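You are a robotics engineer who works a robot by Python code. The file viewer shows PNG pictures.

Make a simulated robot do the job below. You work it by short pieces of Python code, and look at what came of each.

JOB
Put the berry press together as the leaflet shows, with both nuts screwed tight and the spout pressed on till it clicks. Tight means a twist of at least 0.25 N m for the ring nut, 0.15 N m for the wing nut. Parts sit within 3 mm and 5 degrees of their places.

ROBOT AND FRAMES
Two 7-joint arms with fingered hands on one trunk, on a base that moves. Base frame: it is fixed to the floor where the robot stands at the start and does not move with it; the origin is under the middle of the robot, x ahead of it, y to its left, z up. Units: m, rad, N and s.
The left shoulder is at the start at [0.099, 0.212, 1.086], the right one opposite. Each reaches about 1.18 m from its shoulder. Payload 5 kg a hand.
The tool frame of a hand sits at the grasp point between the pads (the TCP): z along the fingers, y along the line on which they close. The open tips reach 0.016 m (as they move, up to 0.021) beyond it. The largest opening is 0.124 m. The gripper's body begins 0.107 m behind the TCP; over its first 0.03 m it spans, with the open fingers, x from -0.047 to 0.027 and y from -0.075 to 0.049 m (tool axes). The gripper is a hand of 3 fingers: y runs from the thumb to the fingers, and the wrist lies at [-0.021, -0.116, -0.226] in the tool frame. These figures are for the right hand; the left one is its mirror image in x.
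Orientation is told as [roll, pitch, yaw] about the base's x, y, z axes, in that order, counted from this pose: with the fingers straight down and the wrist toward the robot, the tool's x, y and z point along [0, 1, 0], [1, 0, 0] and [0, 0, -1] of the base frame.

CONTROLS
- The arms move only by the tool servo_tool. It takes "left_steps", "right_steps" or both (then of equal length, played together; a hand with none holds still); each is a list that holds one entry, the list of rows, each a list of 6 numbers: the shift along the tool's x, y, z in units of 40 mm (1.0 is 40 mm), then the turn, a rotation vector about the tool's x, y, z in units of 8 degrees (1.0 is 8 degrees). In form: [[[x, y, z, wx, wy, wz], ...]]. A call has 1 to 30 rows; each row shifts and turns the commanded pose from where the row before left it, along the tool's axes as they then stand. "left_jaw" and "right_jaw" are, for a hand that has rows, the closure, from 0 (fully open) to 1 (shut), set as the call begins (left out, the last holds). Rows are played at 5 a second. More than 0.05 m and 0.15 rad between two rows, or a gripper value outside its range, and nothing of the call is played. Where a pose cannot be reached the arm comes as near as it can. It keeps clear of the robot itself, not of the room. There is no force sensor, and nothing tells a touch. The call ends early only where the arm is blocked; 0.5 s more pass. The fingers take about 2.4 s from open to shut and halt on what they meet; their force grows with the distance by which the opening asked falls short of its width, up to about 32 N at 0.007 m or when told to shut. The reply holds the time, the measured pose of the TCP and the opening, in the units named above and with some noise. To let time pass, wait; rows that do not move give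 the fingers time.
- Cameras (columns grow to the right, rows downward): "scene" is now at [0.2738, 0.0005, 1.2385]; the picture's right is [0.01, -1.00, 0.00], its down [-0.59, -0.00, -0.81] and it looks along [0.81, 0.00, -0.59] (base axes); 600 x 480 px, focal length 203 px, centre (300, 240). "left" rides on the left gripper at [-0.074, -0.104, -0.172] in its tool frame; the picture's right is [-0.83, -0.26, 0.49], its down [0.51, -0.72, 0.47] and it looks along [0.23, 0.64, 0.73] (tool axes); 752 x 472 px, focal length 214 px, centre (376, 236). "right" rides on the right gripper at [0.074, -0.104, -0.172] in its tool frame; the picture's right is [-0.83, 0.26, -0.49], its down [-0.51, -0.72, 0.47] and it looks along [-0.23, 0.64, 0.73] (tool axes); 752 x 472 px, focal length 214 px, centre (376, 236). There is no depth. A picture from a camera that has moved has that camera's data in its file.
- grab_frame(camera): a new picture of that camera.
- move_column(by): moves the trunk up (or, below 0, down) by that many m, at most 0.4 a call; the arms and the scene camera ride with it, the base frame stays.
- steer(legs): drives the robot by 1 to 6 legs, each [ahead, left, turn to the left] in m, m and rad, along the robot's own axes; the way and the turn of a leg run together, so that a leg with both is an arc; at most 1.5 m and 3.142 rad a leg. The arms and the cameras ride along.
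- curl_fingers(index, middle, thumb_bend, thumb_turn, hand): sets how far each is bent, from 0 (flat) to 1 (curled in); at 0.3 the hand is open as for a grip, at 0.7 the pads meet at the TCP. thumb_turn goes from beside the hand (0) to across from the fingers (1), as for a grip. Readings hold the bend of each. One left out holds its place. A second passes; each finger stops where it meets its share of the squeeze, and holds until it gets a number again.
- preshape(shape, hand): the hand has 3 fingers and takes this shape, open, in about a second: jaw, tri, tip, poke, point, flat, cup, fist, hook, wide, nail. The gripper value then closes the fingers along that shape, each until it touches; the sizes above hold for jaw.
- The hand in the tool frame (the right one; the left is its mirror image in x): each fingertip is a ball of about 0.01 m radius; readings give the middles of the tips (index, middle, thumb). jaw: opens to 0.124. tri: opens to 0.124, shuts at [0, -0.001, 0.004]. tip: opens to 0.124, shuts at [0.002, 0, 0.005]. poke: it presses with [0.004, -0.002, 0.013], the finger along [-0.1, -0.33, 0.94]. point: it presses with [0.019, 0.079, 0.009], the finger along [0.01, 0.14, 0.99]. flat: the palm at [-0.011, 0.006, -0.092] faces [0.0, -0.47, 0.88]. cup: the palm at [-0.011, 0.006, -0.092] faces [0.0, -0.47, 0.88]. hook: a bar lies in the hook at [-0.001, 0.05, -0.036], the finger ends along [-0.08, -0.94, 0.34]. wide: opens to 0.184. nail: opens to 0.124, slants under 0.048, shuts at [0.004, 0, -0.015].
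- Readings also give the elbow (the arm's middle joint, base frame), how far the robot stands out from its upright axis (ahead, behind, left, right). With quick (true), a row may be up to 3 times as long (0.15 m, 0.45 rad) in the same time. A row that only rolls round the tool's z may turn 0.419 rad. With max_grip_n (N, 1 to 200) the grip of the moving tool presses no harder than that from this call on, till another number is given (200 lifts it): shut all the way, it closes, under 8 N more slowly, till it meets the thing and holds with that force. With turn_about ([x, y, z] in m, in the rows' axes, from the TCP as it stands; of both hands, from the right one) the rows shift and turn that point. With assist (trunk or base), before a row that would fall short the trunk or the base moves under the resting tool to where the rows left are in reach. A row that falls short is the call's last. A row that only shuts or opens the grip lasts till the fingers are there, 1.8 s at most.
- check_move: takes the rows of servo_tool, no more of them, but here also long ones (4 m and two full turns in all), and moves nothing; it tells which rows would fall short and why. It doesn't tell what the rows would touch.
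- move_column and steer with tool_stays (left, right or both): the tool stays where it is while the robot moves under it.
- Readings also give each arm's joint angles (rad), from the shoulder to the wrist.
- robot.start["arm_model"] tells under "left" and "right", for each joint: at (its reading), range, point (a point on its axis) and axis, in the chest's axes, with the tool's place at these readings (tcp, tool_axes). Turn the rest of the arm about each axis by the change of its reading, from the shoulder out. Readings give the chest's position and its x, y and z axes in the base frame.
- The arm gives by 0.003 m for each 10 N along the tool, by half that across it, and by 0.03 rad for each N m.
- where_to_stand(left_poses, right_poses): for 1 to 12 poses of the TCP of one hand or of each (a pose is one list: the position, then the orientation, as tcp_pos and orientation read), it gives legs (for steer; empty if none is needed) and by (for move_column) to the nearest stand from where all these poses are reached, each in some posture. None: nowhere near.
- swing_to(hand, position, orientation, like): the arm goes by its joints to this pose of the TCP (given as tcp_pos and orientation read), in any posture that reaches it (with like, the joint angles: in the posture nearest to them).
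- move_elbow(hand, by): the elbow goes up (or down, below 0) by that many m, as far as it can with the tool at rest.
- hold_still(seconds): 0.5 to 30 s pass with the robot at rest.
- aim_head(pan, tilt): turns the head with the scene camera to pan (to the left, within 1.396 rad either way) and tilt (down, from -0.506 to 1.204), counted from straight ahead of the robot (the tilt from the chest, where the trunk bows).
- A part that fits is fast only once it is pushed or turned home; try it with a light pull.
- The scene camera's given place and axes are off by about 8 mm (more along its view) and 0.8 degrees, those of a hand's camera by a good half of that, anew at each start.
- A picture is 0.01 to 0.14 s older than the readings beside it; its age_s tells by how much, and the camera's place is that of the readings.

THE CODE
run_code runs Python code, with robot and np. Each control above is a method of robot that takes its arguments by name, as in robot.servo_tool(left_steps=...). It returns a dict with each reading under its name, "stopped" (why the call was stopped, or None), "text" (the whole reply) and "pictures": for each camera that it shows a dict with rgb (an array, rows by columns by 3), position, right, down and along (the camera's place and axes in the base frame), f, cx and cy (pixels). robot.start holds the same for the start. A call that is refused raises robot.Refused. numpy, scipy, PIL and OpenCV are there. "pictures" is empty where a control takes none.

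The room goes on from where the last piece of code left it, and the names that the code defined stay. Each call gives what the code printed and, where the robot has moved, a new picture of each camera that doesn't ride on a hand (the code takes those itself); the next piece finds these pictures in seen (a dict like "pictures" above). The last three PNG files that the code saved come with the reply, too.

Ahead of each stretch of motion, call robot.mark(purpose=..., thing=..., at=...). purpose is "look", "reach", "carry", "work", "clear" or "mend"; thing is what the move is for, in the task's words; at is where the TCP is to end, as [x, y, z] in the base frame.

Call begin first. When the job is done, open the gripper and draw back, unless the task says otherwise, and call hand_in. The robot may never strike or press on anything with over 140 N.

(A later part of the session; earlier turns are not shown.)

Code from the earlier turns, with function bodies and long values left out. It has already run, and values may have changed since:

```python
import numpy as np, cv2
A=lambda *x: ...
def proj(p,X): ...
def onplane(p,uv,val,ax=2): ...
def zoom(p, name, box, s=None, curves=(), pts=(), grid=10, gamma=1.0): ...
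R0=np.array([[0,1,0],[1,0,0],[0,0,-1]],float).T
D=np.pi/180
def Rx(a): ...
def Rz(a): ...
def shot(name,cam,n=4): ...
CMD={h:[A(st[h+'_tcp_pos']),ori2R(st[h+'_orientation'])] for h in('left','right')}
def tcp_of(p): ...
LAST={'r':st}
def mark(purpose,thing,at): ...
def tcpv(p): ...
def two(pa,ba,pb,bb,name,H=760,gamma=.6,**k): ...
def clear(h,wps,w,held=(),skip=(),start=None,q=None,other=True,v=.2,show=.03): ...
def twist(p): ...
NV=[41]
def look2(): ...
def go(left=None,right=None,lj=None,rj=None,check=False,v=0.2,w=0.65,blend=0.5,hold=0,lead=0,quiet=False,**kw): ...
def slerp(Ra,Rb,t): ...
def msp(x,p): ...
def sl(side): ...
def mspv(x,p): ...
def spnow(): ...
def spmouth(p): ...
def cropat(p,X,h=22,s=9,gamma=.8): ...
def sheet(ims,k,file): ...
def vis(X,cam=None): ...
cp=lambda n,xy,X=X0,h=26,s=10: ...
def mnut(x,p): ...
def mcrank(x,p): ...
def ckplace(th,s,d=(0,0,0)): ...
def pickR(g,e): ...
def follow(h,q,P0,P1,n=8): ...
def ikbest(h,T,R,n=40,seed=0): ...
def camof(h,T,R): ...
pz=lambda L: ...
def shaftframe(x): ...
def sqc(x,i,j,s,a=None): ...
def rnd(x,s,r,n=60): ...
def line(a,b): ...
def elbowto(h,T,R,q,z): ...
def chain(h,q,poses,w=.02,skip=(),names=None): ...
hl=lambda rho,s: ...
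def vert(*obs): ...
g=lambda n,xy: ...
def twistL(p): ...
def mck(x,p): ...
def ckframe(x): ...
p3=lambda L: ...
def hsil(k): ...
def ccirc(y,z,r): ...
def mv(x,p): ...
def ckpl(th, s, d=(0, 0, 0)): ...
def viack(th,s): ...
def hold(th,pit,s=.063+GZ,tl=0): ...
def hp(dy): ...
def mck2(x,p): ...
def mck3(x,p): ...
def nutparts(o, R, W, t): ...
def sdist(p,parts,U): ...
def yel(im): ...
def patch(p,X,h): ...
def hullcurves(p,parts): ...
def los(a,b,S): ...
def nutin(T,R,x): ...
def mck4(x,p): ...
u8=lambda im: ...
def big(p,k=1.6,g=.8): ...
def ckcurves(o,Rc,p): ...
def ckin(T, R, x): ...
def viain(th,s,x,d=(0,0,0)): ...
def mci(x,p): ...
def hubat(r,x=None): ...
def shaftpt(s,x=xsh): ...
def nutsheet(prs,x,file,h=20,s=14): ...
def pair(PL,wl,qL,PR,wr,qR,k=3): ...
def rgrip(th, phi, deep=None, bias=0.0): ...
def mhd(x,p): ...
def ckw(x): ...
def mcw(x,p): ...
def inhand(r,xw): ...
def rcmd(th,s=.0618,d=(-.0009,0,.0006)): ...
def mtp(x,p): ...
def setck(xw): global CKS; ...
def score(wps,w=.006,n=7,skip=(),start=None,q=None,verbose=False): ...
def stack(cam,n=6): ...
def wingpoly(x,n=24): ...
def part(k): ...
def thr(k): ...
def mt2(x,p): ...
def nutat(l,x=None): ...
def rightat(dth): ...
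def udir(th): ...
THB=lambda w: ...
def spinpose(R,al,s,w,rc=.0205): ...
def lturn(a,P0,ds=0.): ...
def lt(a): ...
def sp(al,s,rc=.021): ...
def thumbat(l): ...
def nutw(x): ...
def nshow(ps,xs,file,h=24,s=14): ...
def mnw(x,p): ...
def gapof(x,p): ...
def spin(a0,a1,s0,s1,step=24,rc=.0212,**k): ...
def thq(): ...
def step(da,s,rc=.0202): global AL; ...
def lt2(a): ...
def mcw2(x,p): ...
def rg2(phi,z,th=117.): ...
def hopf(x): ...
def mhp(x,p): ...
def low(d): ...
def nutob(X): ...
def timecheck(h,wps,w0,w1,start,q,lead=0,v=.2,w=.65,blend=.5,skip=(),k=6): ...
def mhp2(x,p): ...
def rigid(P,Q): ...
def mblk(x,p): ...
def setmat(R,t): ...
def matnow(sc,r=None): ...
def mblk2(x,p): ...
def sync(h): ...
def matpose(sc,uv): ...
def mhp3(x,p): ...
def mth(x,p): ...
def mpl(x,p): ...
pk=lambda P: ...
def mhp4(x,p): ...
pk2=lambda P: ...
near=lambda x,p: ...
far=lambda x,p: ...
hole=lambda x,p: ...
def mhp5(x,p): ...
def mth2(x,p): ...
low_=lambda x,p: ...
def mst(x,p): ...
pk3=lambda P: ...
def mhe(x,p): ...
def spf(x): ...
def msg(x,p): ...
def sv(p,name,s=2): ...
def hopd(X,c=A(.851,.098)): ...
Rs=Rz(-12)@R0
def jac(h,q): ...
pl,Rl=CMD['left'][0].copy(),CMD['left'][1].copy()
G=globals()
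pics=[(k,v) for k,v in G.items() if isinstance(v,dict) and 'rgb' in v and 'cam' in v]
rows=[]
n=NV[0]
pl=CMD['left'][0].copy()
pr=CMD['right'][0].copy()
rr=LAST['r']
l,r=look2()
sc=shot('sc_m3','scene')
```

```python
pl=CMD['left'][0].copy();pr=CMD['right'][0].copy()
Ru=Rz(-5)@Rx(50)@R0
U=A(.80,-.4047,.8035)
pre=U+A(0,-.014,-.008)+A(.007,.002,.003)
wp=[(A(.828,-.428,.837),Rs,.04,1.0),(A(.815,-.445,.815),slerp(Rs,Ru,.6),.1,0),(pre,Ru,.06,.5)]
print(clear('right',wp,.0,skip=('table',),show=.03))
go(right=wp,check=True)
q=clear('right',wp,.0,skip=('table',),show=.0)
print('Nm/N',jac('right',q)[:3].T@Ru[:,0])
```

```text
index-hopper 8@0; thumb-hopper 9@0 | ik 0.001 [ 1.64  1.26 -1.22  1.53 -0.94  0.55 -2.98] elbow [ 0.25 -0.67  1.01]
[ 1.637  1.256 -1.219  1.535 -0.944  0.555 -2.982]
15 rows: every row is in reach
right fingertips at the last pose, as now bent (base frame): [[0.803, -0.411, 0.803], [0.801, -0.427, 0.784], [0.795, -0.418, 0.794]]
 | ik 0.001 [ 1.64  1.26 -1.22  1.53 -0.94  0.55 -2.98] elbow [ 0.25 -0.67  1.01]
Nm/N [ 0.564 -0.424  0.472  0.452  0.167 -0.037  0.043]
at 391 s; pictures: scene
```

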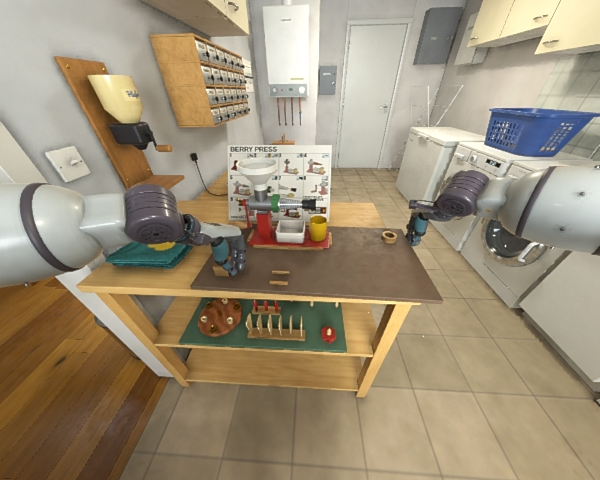

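```python
for ph in(42,50):
  for be in(-30,-15,0,15,30):
    R_=Rz(-5)@Rx(ph)@R0@Rx(be)
    wp=[(A(.828,-.428,.837),Rs,.04,1.0),(A(.815,-.445,.815),slerp(Rs,R_,.6),.1,0),(pre,R_,.06,.5),(pre+A(.015,.06,.03),R_,.06,.5)]
    print(ph,be,end=' ');q=clear('right',wp,.0,skip=('table',),show=.0);print('     Nm/N',jac('right',q)[:3].T@R_[:,0],'z',R_[:,2])
```

```text
42 -30 index-hopper -23@39; thumb-hopper -17@39; middle-hopper -3@39 | ik 0.003 [ 1.11  1.17 -0.66  1.93 -2.82  0.48 -1.44] elbow [ 0.21 -0.65  0.93]
     Nm/N [ 0.505 -0.359  0.298  0.586  0.023 -0.248  0.043] z [ 0.549  0.534 -0.644]
42 -15 index-hopper -25@39; thumb-hopper -15@39; middle-hopper -4@39 | ik 0.000 [ 2.03  1.28 -1.69  1.81 -2.19  0.27 -1.74] elbow [ 0.25 -0.67  1.06]
     Nm/N [ 0.505 -0.561  0.491  0.475  0.053 -0.247  0.043] z [ 0.314  0.621 -0.718]
42 0 index-hopper -27@39; thumb-hopper -13@39; middle-hopper -5@39 | ik 0.000 [ 2.16  1.22 -1.78  1.65 -1.21  0.45 -2.64] elbow [ 0.29 -0.66  1.08]
     Nm/N [ 0.505 -0.552  0.508  0.426  0.134 -0.121  0.043] z [ 0.058  0.667 -0.743]
42 15 index-hopper -29@39; thumb-hopper -11@39; middle-hopper -6@39 | ik 0.001 [ 2.05  1.12 -1.59  1.45 -1.01  0.82 -2.86] elbow [ 0.33 -0.64  1.06]
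     Nm/N [ 0.505 -0.56   0.471  0.396  0.205 -0.069  0.043] z [-0.202  0.666 -0.718]
42 30 index-hopper -30@39; thumb-hopper -10@39; middle-hopper -6@39 | ik 0.003 [ 1.83  0.95 -1.18  1.2  -1.12  1.28 -2.91] elbow [ 0.38 -0.59  1.  ]
     Nm/N [ 0.505 -0.554  0.361  0.381  0.245 -0.058  0.043] z [-0.448  0.621 -0.644]
50 -30 index-hopper -22@39; thumb-hopper -18@39; middle-hopper -4@39 | ik 0.001 [ 1.04  1.16 -0.6   1.9  -2.83  0.39 -1.34] elbow [ 0.2  -0.65  0.91]
     Nm/N [ 0.573 -0.262  0.362  0.568  0.018 -0.243  0.043] z [ 0.556  0.617 -0.557]
50 -15 index-hopper -24@39; thumb-hopper -15@39; middle-hopper -5@39 | ik 0.000 [ 2.62  1.16 -2.49  1.78 -1.1  -0.14 -2.54] elbow [ 0.29 -0.65  1.16]
     Nm/N [ 0.573 -0.401  0.632  0.326  0.014 -0.143  0.043] z [ 0.322  0.715 -0.621]
50 0 index-hopper -27@39; thumb-hopper -13@39; middle-hopper -7@39 | ik 0.001 [ 1.85  1.22 -1.43  1.61 -1.06  0.48 -2.79] elbow [ 0.27 -0.66  1.04]
     Nm/N [ 0.573 -0.473  0.51   0.422  0.147 -0.087  0.043] z [ 0.067  0.763 -0.643]
50 15 index-hopper -29@39; thumb-hopper -11@39; middle-hopper -8@39 | ik 0.003 [ 1.66  1.08 -1.07  1.4  -1.07  0.94 -2.88] elbow [ 0.31 -0.63  0.98]
     Nm/N [ 0.573 -0.448  0.424  0.412  0.22  -0.065  0.043] z [-0.193  0.76  -0.621]
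50 30 index-hopper -30@39; thumb-hopper -10@39; middle-hopper -8@39 | ik 0.004 [ 1.58  0.86 -0.73  1.15 -1.25  1.42 -2.92] elbow [ 0.38 -0.57  0.93]
     Nm/N [ 0.573 -0.432  0.295  0.388  0.248 -0.055  0.043] z [-0.44   0.704 -0.557]
at 391 s; pictures: none, as the robot has not moved
```

```python
Ru=Rz(-5)@Rx(45)@R0
U=A(.80,-.4065,.8042)
pre=U+A(0,-.012,-.006)+A(.007,.002,.003)
wp=[(A(.828,-.428,.837),Rs,.04,1.0),(A(.815,-.445,.815),slerp(Rs,Ru,.6),.1,0),(pre,Ru,.06,.5)]
mark('mend','mat',U)
go(left=[(pl+A(-.005,-.026,-.001),Rl,.04,1.0)],right=wp)
rr=LAST['r']
print(rr['right_fingertips'],rr['left_fingertips'],rr['robot x, y, heading'],rr['chest position'],rr['chest axes'])
l,r=look2();print(twist(r),twistL(l),tcpv(r)[0])
sc=shot('sc_m4','scene')
sv(r,'r_now');zoom(r,'zr.png',(280,190,440,340))
```

```text
left tcp [0.673 0.161 0.857] err mm [-1.5 -0.2 -1. ] deg [ 0.21 -0.07  0.45] w 0.0016 elbow [0.35 0.61 1.12] q [ 2.24  1.09 -1.7   2.2   1.08 -1.01  0.94] t 394.2
right tcp [ 0.799 -0.42   0.8  ] err mm [-8.4 -3.8 -0.9] deg [ 0.24  0.12 -0.51] w 0.0001 elbow [ 0.25 -0.66  1.07] q [ 1.95  1.3  -1.62  1.57 -0.9   0.47 -3.02] t 394.2
[[0.0117, 0.0038, 0.0032], [-0.0141, 0.0021, 0.0023], [-0.0007, -0.0029, 0.0018]] [[-0.0088, 0.0104, 0.0043], [0.0164, 0.0082, 0.0043], [-0.0002, -0.0115, 0.0028]] [-0.0007, -0.0021, -0.006] [0.0787, -0.0023, 1.1175] [[0.8173, -0.0022, -0.5761], [0.0039, 1.0, 0.0018], [0.5761, -0.0038, 0.8173]]
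(array([-8. , -3.2, -1.2]), array([ 0.26,  0.15, -0.44])) (array([-1.1, -0.3, -0.4]), array([ 0.25, -0.15,  0.44])) [ 0.799 -0.419  0.8  ]
zr.png box (280, 190, 440, 340) scale 8.0
at 394 s; pictures: scene, r_now.png, zr.png
```

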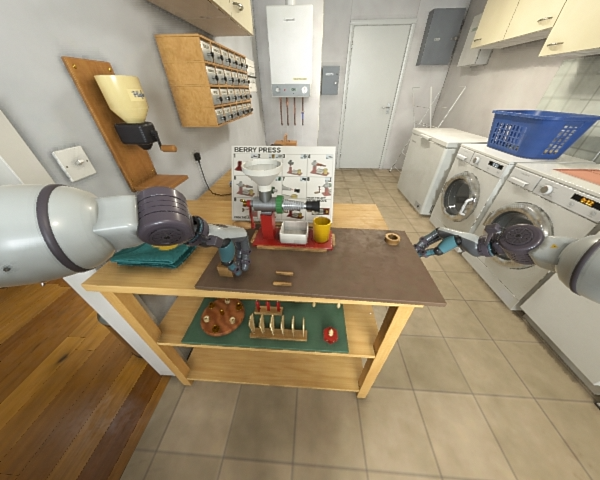

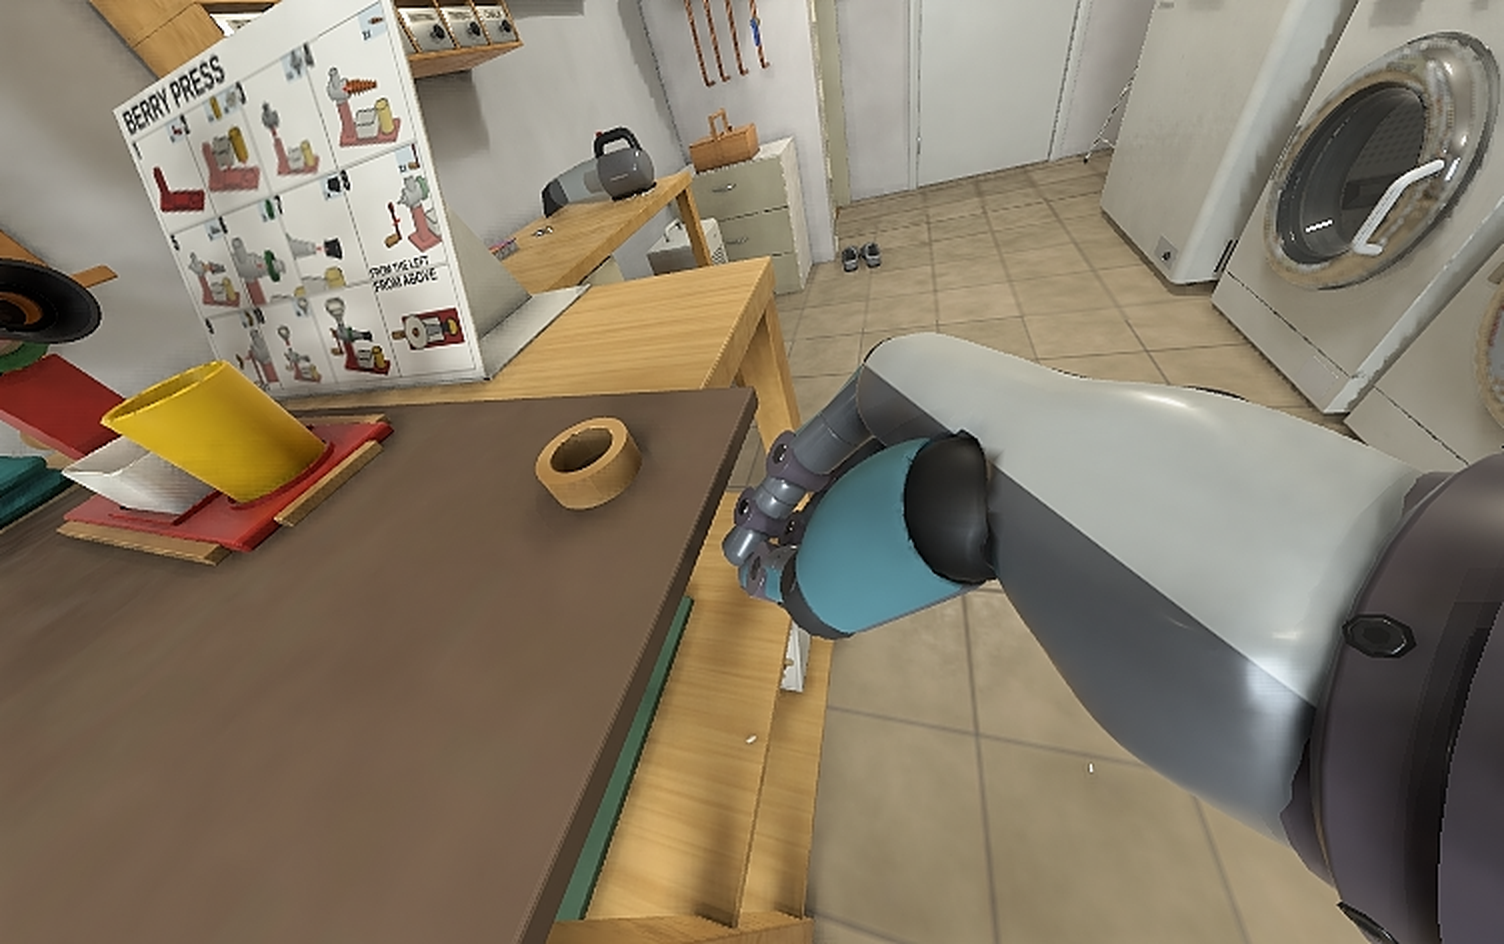

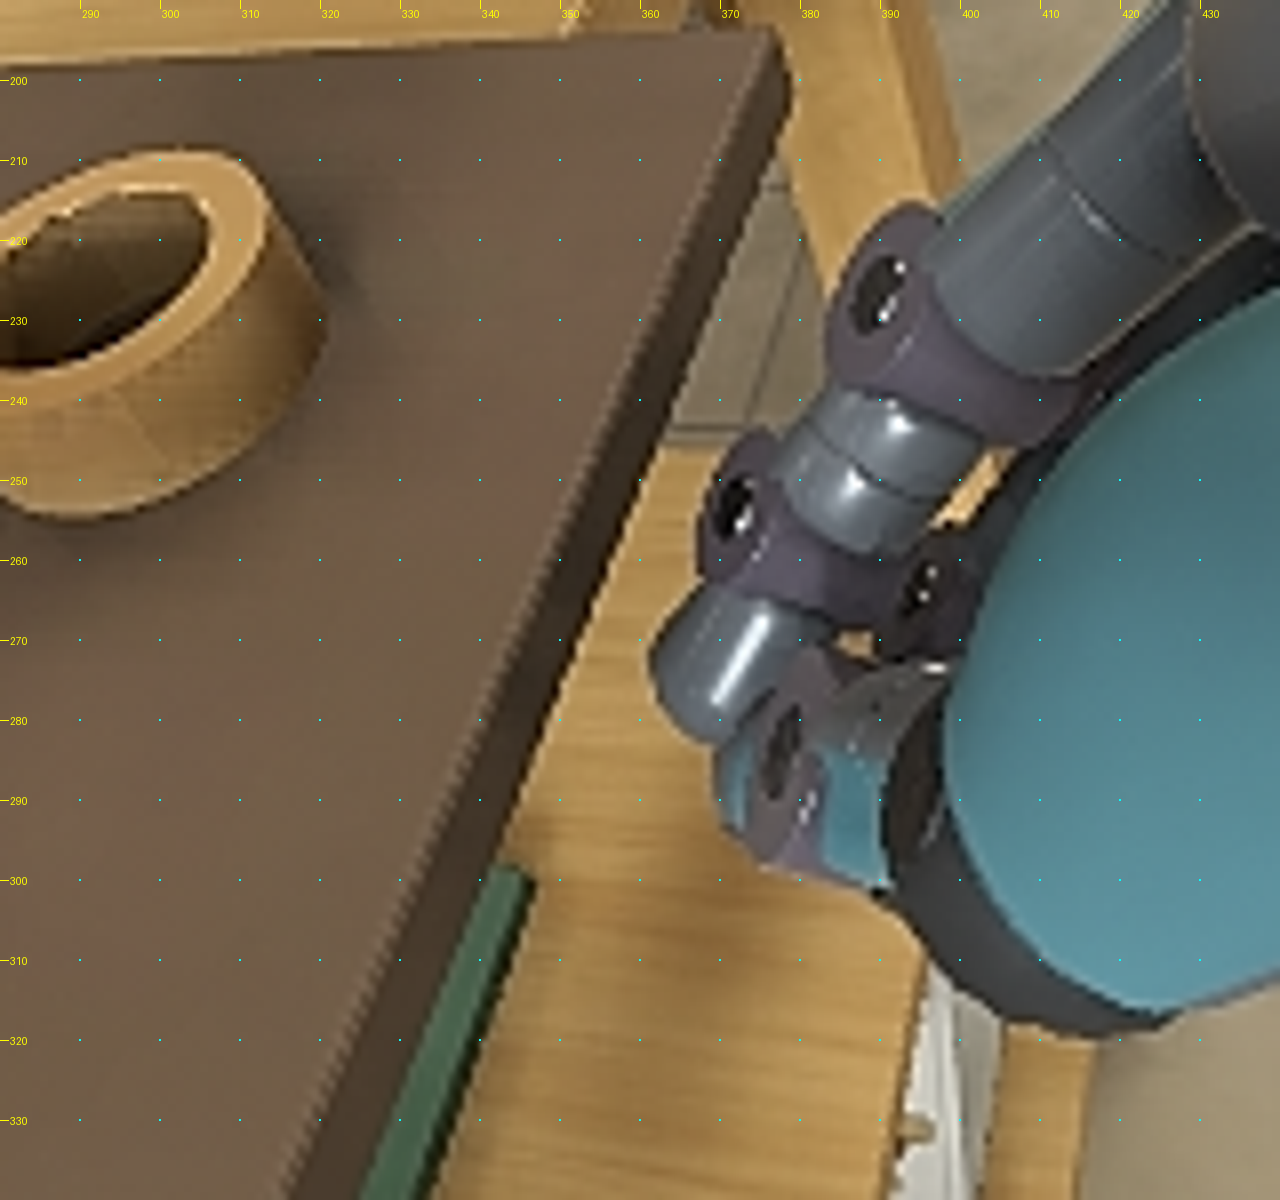

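```python
Et=onplane(r,(347.5,262),.836);Ec=onplane(r,(376.3,193.8),.836);print('top edge',Et,'corner',Ec)
n_=A(.087,.996,0)
def onvert(p,uv,P,n):
    d=p['along']+p['right']*(uv[0]-p['cx'])/p['f']+p['down']*(uv[1]-p['cy'])/p['f'];return p['position']+d*((P-p['position'])@n)/(d@n)
print('bottom edge',onvert(r,(356,262),Et,n_),onvert(r,(379,203),Et,n_))
print('table top edge',onplane(r,(352,192),.824),onplane(r,(385.5,129),.824))
T,Rt=tcpv(r);print('index tip',T+Rt@A(.0117,.0038,.0032))
zoom(r,'zr.png',(330,115,430,225),gamma=.7)
```

```text
top edge [ 0.796 -0.398  0.836] corner [ 0.892 -0.406  0.836]
bottom edge [ 0.806 -0.399  0.823] [ 0.891 -0.407  0.823]
table top edge [ 0.92  -0.365  0.824] [ 1.126 -0.379  0.824]
index tip [ 0.804 -0.409  0.806]
zr.png box (330, 115, 430, 225) scale 10.909
at 394 s; pictures: zr.png
```

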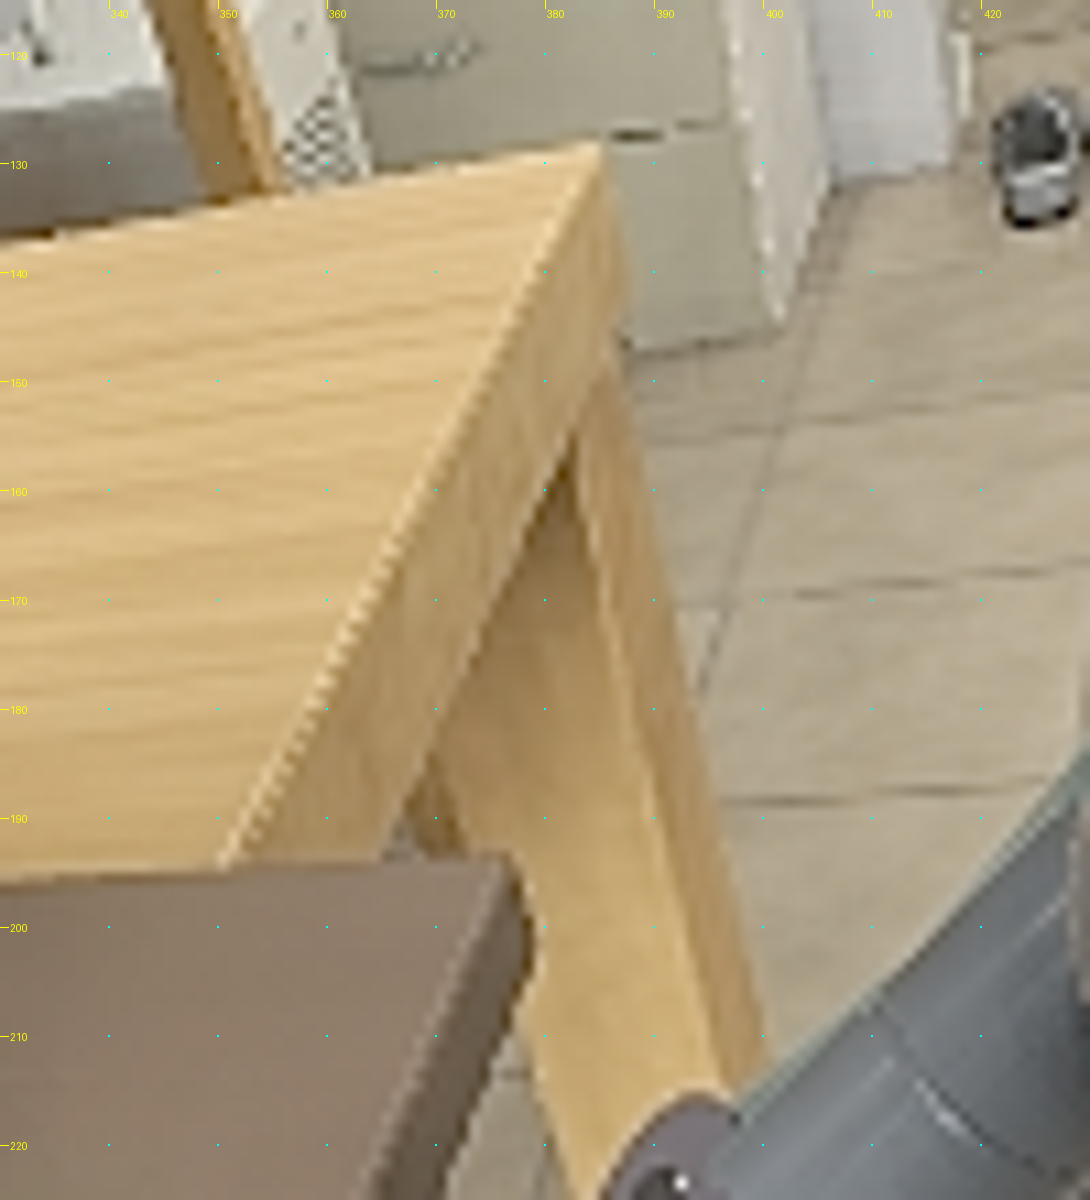

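```python
pr=CMD['right'][0].copy();T0=tcpv(r)[0].copy()
go(right=[(pr+A(.001,.0105,.003),Ru,.025,.5),(pr+A(.001,.012,.017),Ru,.018,.8)],blend=.2)
rr=LAST['r']
print(rr['right_fingertips'],rr['robot x, y, heading'],rr['chest position'],rr['chest axes'])
l,r=look2();print(twist(r),twistL(l),(tcpv(r)[0]-T0)*1000)
zoom(r,'zr.png',(230,170,420,320))
```

```text
right tcp [ 0.799 -0.411  0.809] err mm [-8.9 -6.9 -8.9] deg [-0.17  0.69 -0.58] w 0.0001 elbow [ 0.25 -0.67  1.07] q [ 1.99  1.3  -1.64  1.6  -0.97  0.48 -2.93] t 396.4
[[0.0117, 0.0038, 0.0032], [-0.0141, 0.0021, 0.0023], [-0.0007, -0.0029, 0.0018]] [-0.0007, -0.0022, -0.006] [0.0797, -0.0049, 1.1178] [[0.8167, -0.0017, -0.577], [0.0042, 1.0, 0.0029], [0.577, -0.0048, 0.8167]]
(array([-8.3, -7.1, -9.8]), array([-0.22,  0.76, -0.56])) (array([-0.9, -0.2,  0.1]), array([0.44, 0.01, 0.86])) [0.407 8.085 8.433]
zr.png box (230, 170, 420, 320) scale 7.368
at 396 s; pictures: scene, zr.png
```

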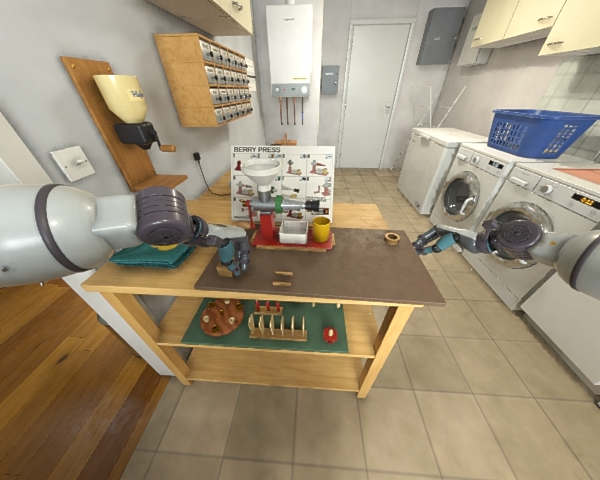

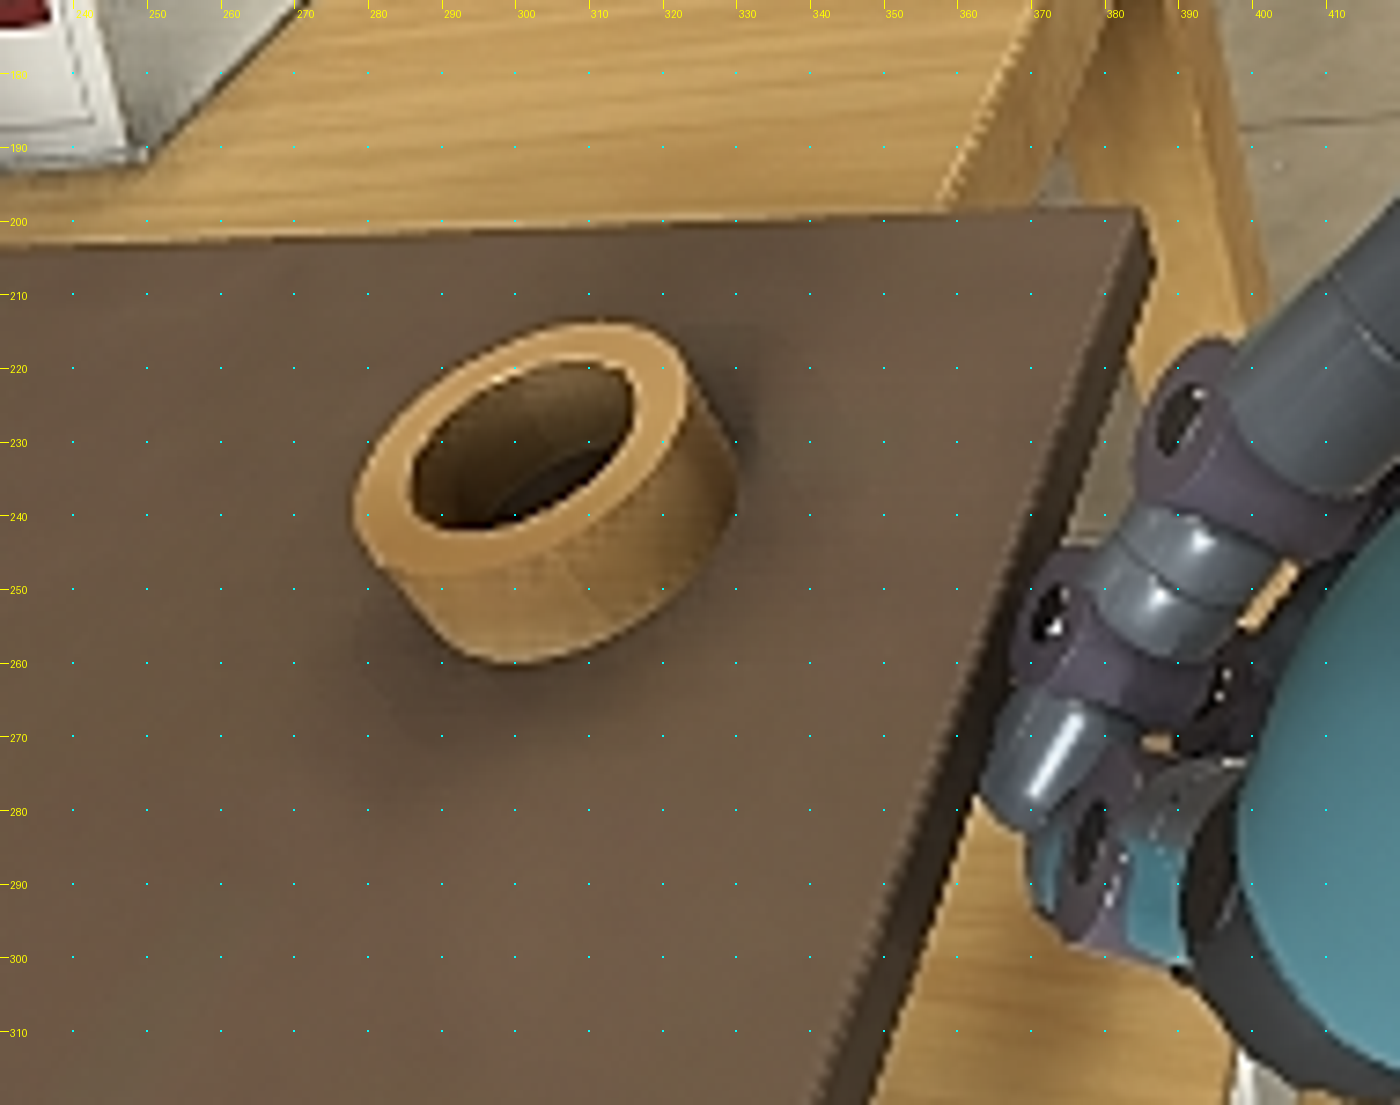

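```python
print(proj(r,Ec),'seen (384.6,198.0)')
for dz in(0,.002,.004): print(dz,proj(r,Ec+A(0,0,dz)))
rp=G['r%d'%(NV[0]-2)]
Sx=onplane(rp,(292.3,225.0),.8535);print(Sx,proj(r,Sx),proj(r,Sx+A(0,0,.002)))
two(rp,(260,180,390,270),r,(268,185,398,275),'z1.png',H=500,gamma=.9)
```

```text
[384.493 198.747] seen (384.6,198.0)
0 [384.493 198.747]
0.002 [384.124 197.341]
0.004 [383.751 195.918]
[ 0.828 -0.336  0.854] [302.824 230.782] [301.857 229.358]
z1.png box (260, 180, 390, 270) scale 5.556
z1.png box (268, 185, 398, 275) scale 5.556
at 396 s; pictures: z1.png
```

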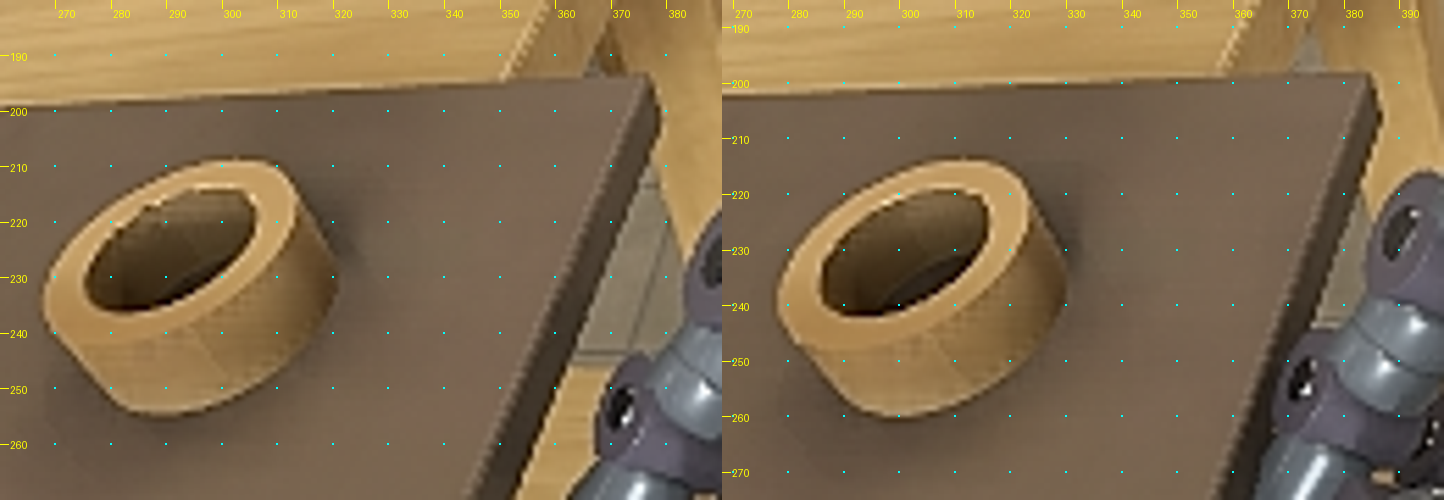

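```python
pr=CMD['right'][0].copy()
go(right=[(pr+A(.001,.0075,.009),Ru,.015,.8)])
rr=LAST['r']
print(rr['right_fingertips'],rr['robot x, y, heading'],rr['chest position'],rr['chest axes'])
l,r=look2();print(twist(r),twistL(l),(tcpv(r)[0]-T0)*1000)
print(proj(r,Ec),proj(r,Sx))
zoom(r,'zr.png',(230,170,420,320),pts=[Ec,Sx])
```

```text
right tcp [ 0.8   -0.406  0.814] err mm [ -8.9  -8.8 -13.2] deg [-0.23  0.96 -0.74] w 0.0001 elbow [ 0.25 -0.67  1.07] q [ 2.    1.3  -1.64  1.61 -1.    0.48 -2.88] t 398.1
[[0.0112, 0.0039, 0.0025], [-0.0141, 0.0021, 0.0023], [-0.0007, -0.0029, 0.0018]] [-0.0007, -0.0021, -0.006] [0.0802, -0.0044, 1.1178] [[0.8165, -0.0016, -0.5774], [0.0038, 1.0, 0.0026], [0.5774, -0.0043, 0.8165]]
(array([ -7.8,  -9.4, -12.9]), array([-0.33,  0.91, -0.74])) (array([ 0.7,  4.3, -0.2]), array([ 0.66, -0.01,  1.18])) [ 1.776 13.291 14.3  ]
[389.504 203.02 ] [309.336 235.736]
zr.png box (230, 170, 420, 320) scale 7.368
at 398 s; pictures: scene, zr.png
```

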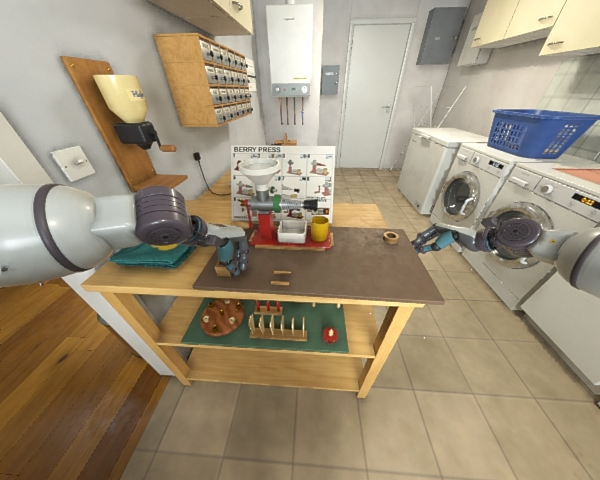

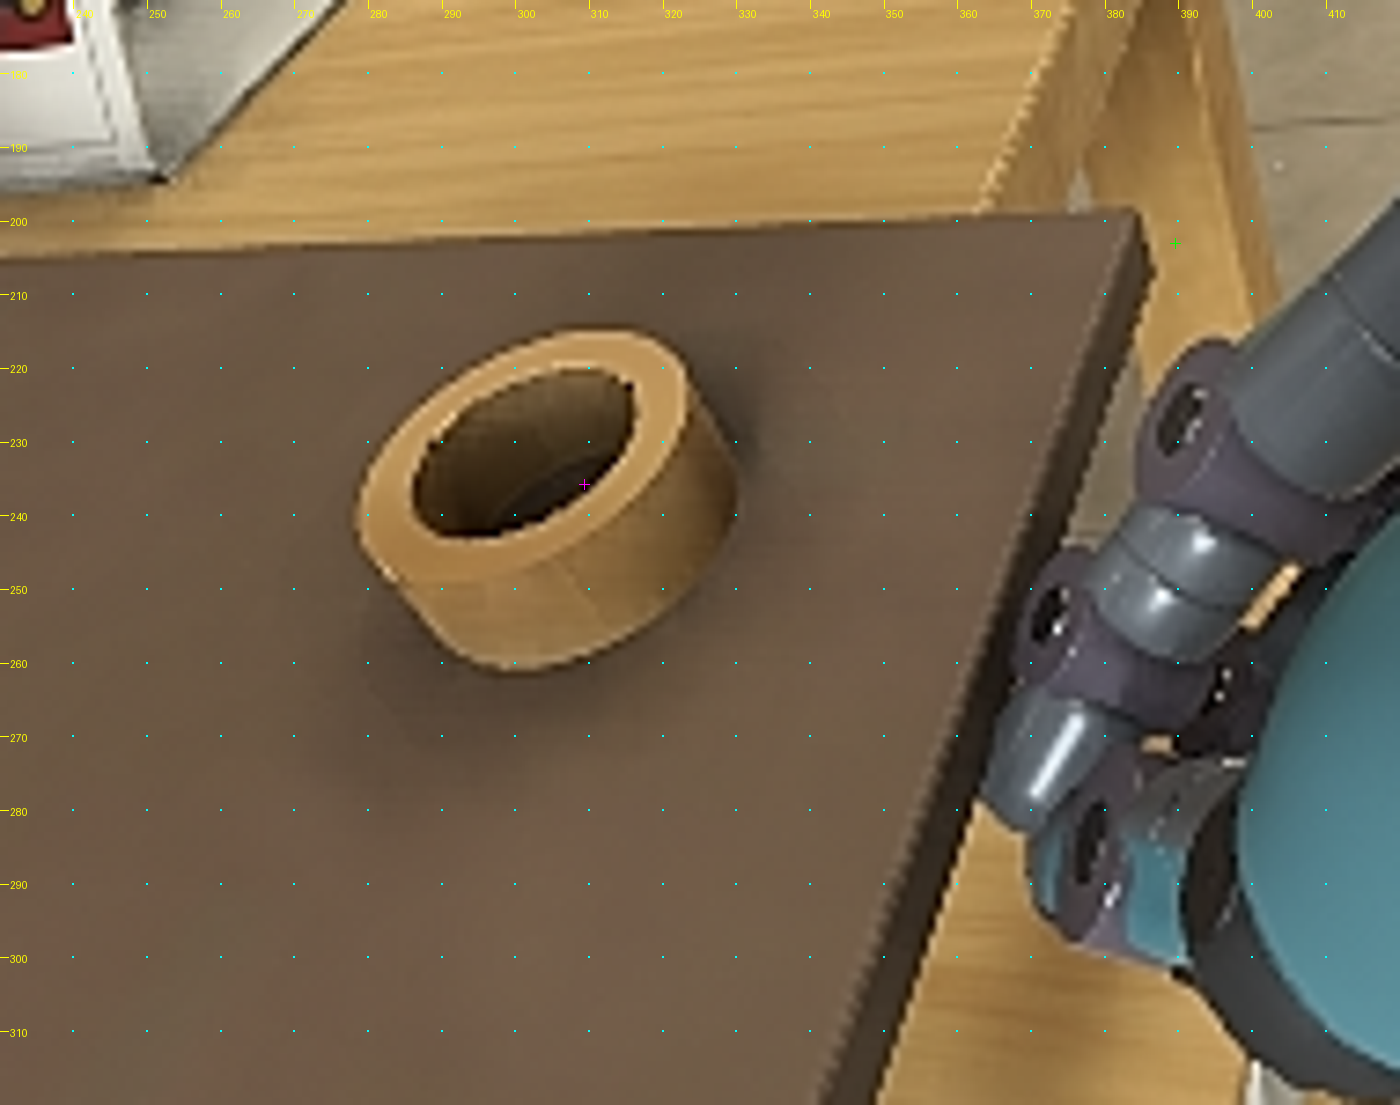

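```python
pl=CMD['left'][0].copy();pr=CMD['right'][0].copy()
mark('mend','mat',A(.821,-.386,.813))
go(left=[(pl+A(.005,.020,0),Rl,.02,1.5)],right=[(pr+A(.021,.020,-.001),Ru,.022,1.5)])
rr=LAST['r']
print(rr['right_fingertips'],rr['robot x, y, heading'],rr['chest position'],rr['chest axes'])
l,r=look2();print(twist(r),twistL(l),(tcpv(r)[0]-T0)*1000)
T,Rt=tcpv(r);print('index tip',T+Rt@A(*rr['right_fingertips'][0]))
zoom(r,'zr.png',(230,150,420,320),pts=[Ec,Sx])
sc=shot('sc_m5','scene')
two(sc,(165,265,215,300),sc,(410,280,460,315),'z1.png',H=500,gamma=1.0)
```

```text
left tcp [0.681 0.186 0.857] err mm [ 1.3  4.7 -0.7] deg [0.58 0.07 1.1 ] w 0.0017 elbow [0.33 0.62 1.11] q [ 2.24  1.13 -1.69  2.18  1.1  -1.    0.89] t 400.4
right tcp [ 0.82  -0.386  0.813] err mm [-10.5  -9.2 -12.7] deg [-0.38  1.09 -0.89] w 0.0001 elbow [ 0.27 -0.66  1.07] q [ 2.02  1.25 -1.65  1.59 -1.05  0.47 -2.82] t 400.4
[[0.0112, 0.0039, 0.0025], [-0.0146, 0.0029, 0.0035], [-0.0005, -0.003, 0.0016]] [-0.0007, -0.0021, -0.006] [0.0803, -0.0025, 1.1183] [[0.8164, -0.0019, -0.5775], [0.0039, 1.0, 0.0023], [0.5775, -0.0041, 0.8164]]
(array([ -9.3,  -9.5, -11.5]), array([-0.41,  1.06, -0.93])) (array([ 0.4,  4.6, -0.8]), array([0.55, 0.09, 1.15])) [21.335 33.299 14.711]
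index tip [ 0.825 -0.377  0.821]
zr.png box (230, 150, 420, 320) scale 7.059
z1.png box (165, 265, 215, 300) scale 14.286
z1.png box (410, 280, 460, 315) scale 14.286
at 400 s; pictures: scene, zr.png, z1.png
```

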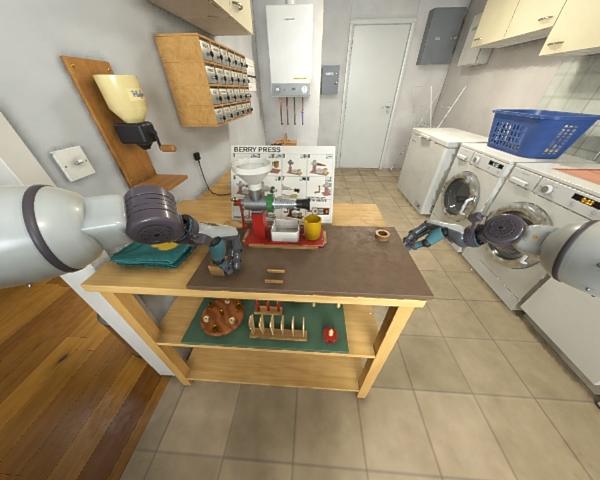

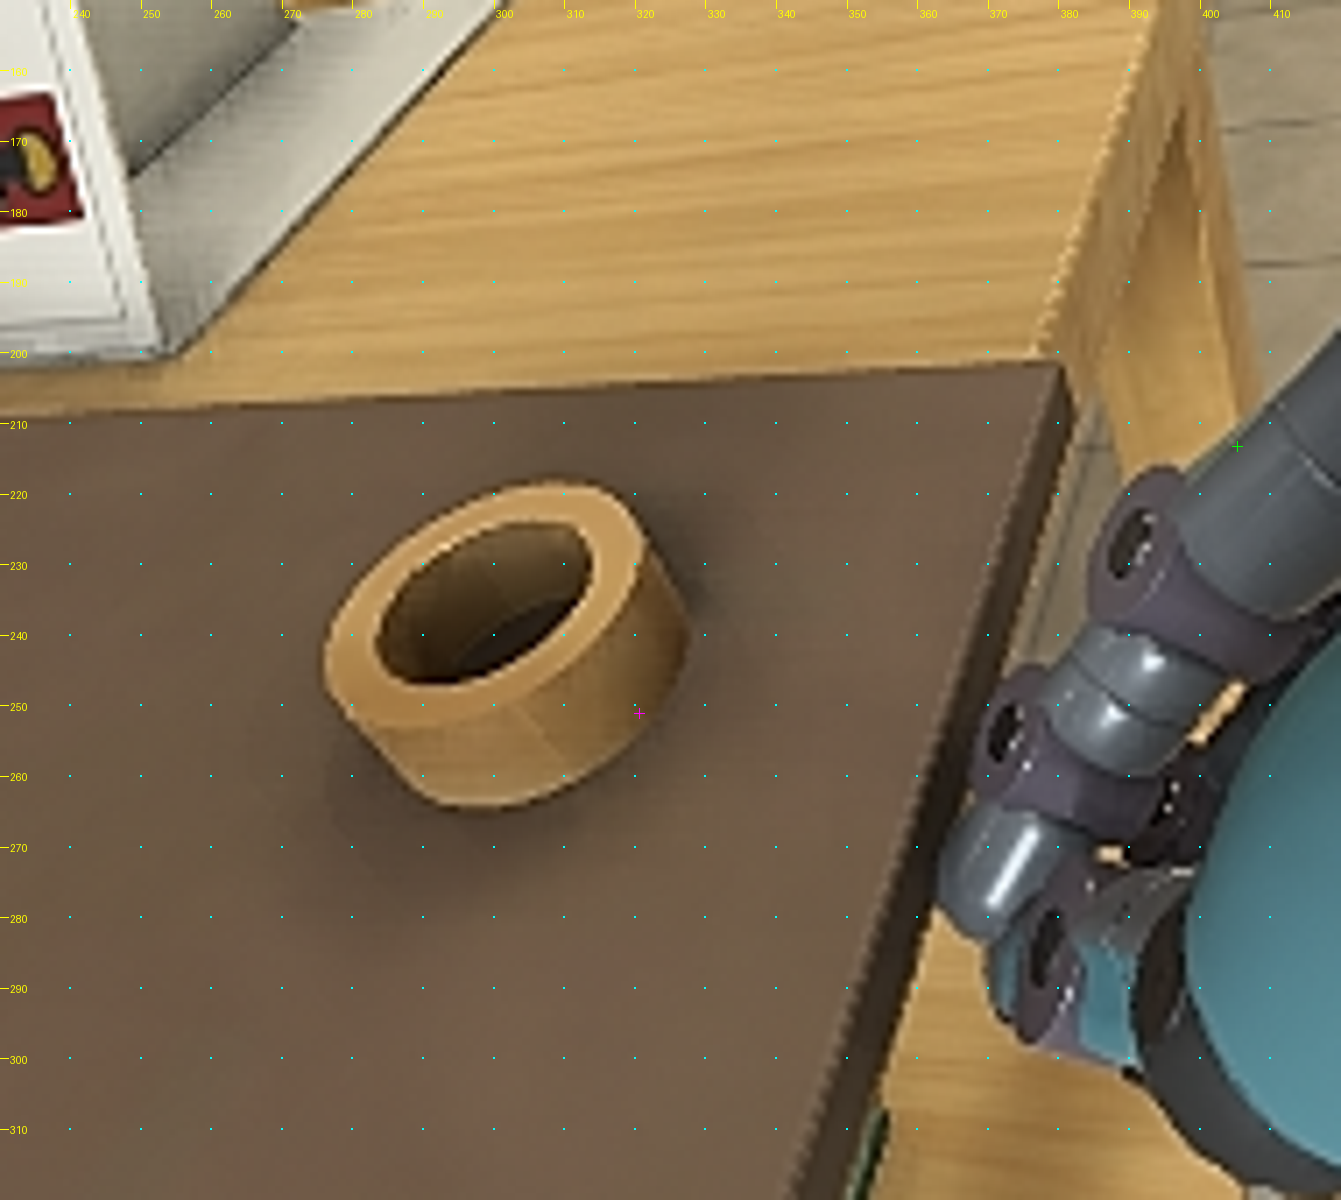

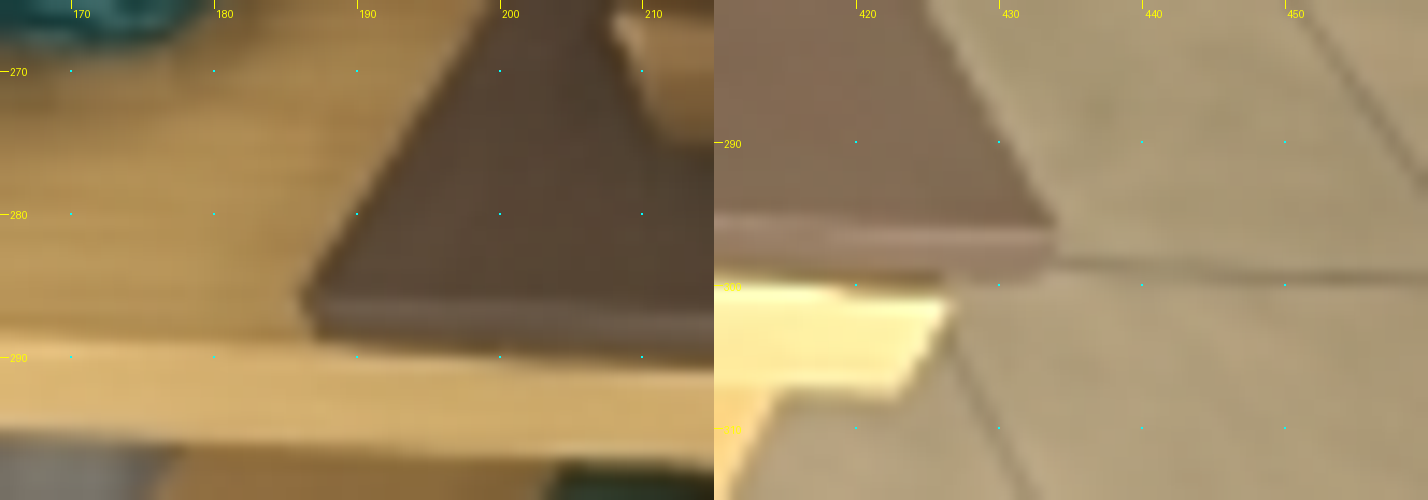

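```python
pl=CMD['left'][0].copy();pr=CMD['right'][0].copy()
wl=[(pl+A(-.001,-.007,.002),Rl,.02,.8),(pl+A(-.004,-.010,.075),Rl,.08,1.0)]
wr=[(pr+A(0,-.007,-.019),Ru,.018,1.2),(pr+A(-.003,-.05,-.012),Ru,.07,.6)]
print(clear('left',wl,0,skip=('block','rails'),show=.03))
mark('clear','mat',A(.817,-.43,.812))
go(left=wl,right=wr,blend=.3)
l,r=look2();sc=shot('sc_m6','scene',8)
two(sc,(165,265,215,300),sc,(410,280,460,315),'z1.png',H=500,gamma=1.0)
sv(l,'l_now');sv(r,'r_now')
```

```text
middle-table 5@0; index-table 6@0; thumb-table 7@0 | ik 0.000 [ 2.34  1.11 -1.63  2.19  1.25 -1.08  0.85] elbow [0.34 0.62 1.14]
[ 2.337  1.11  -1.629  2.191  1.251 -1.079  0.852]
left tcp [0.673 0.178 0.932] err mm [-2.3  6.2 -1.1] deg [ 0.57 -0.11  1.38] w 0.0016 elbow [0.34 0.62 1.14] q [ 2.33  1.11 -1.62  2.19  1.24 -1.1   0.87] t 403.7
right tcp [ 0.818 -0.429  0.811] err mm [-9.  -2.2 -2.7] deg [ 0.19  0.38 -0.66] w 0.0001 elbow [ 0.26 -0.66  1.06] q [ 1.95  1.27 -1.58  1.51 -0.9   0.52 -3.01] t 403.7
z1.png box (165, 265, 215, 300) scale 14.286
z1.png box (410, 280, 460, 315) scale 14.286
at 404 s; pictures: scene, z1.png, l_now.png, r_now.png
```

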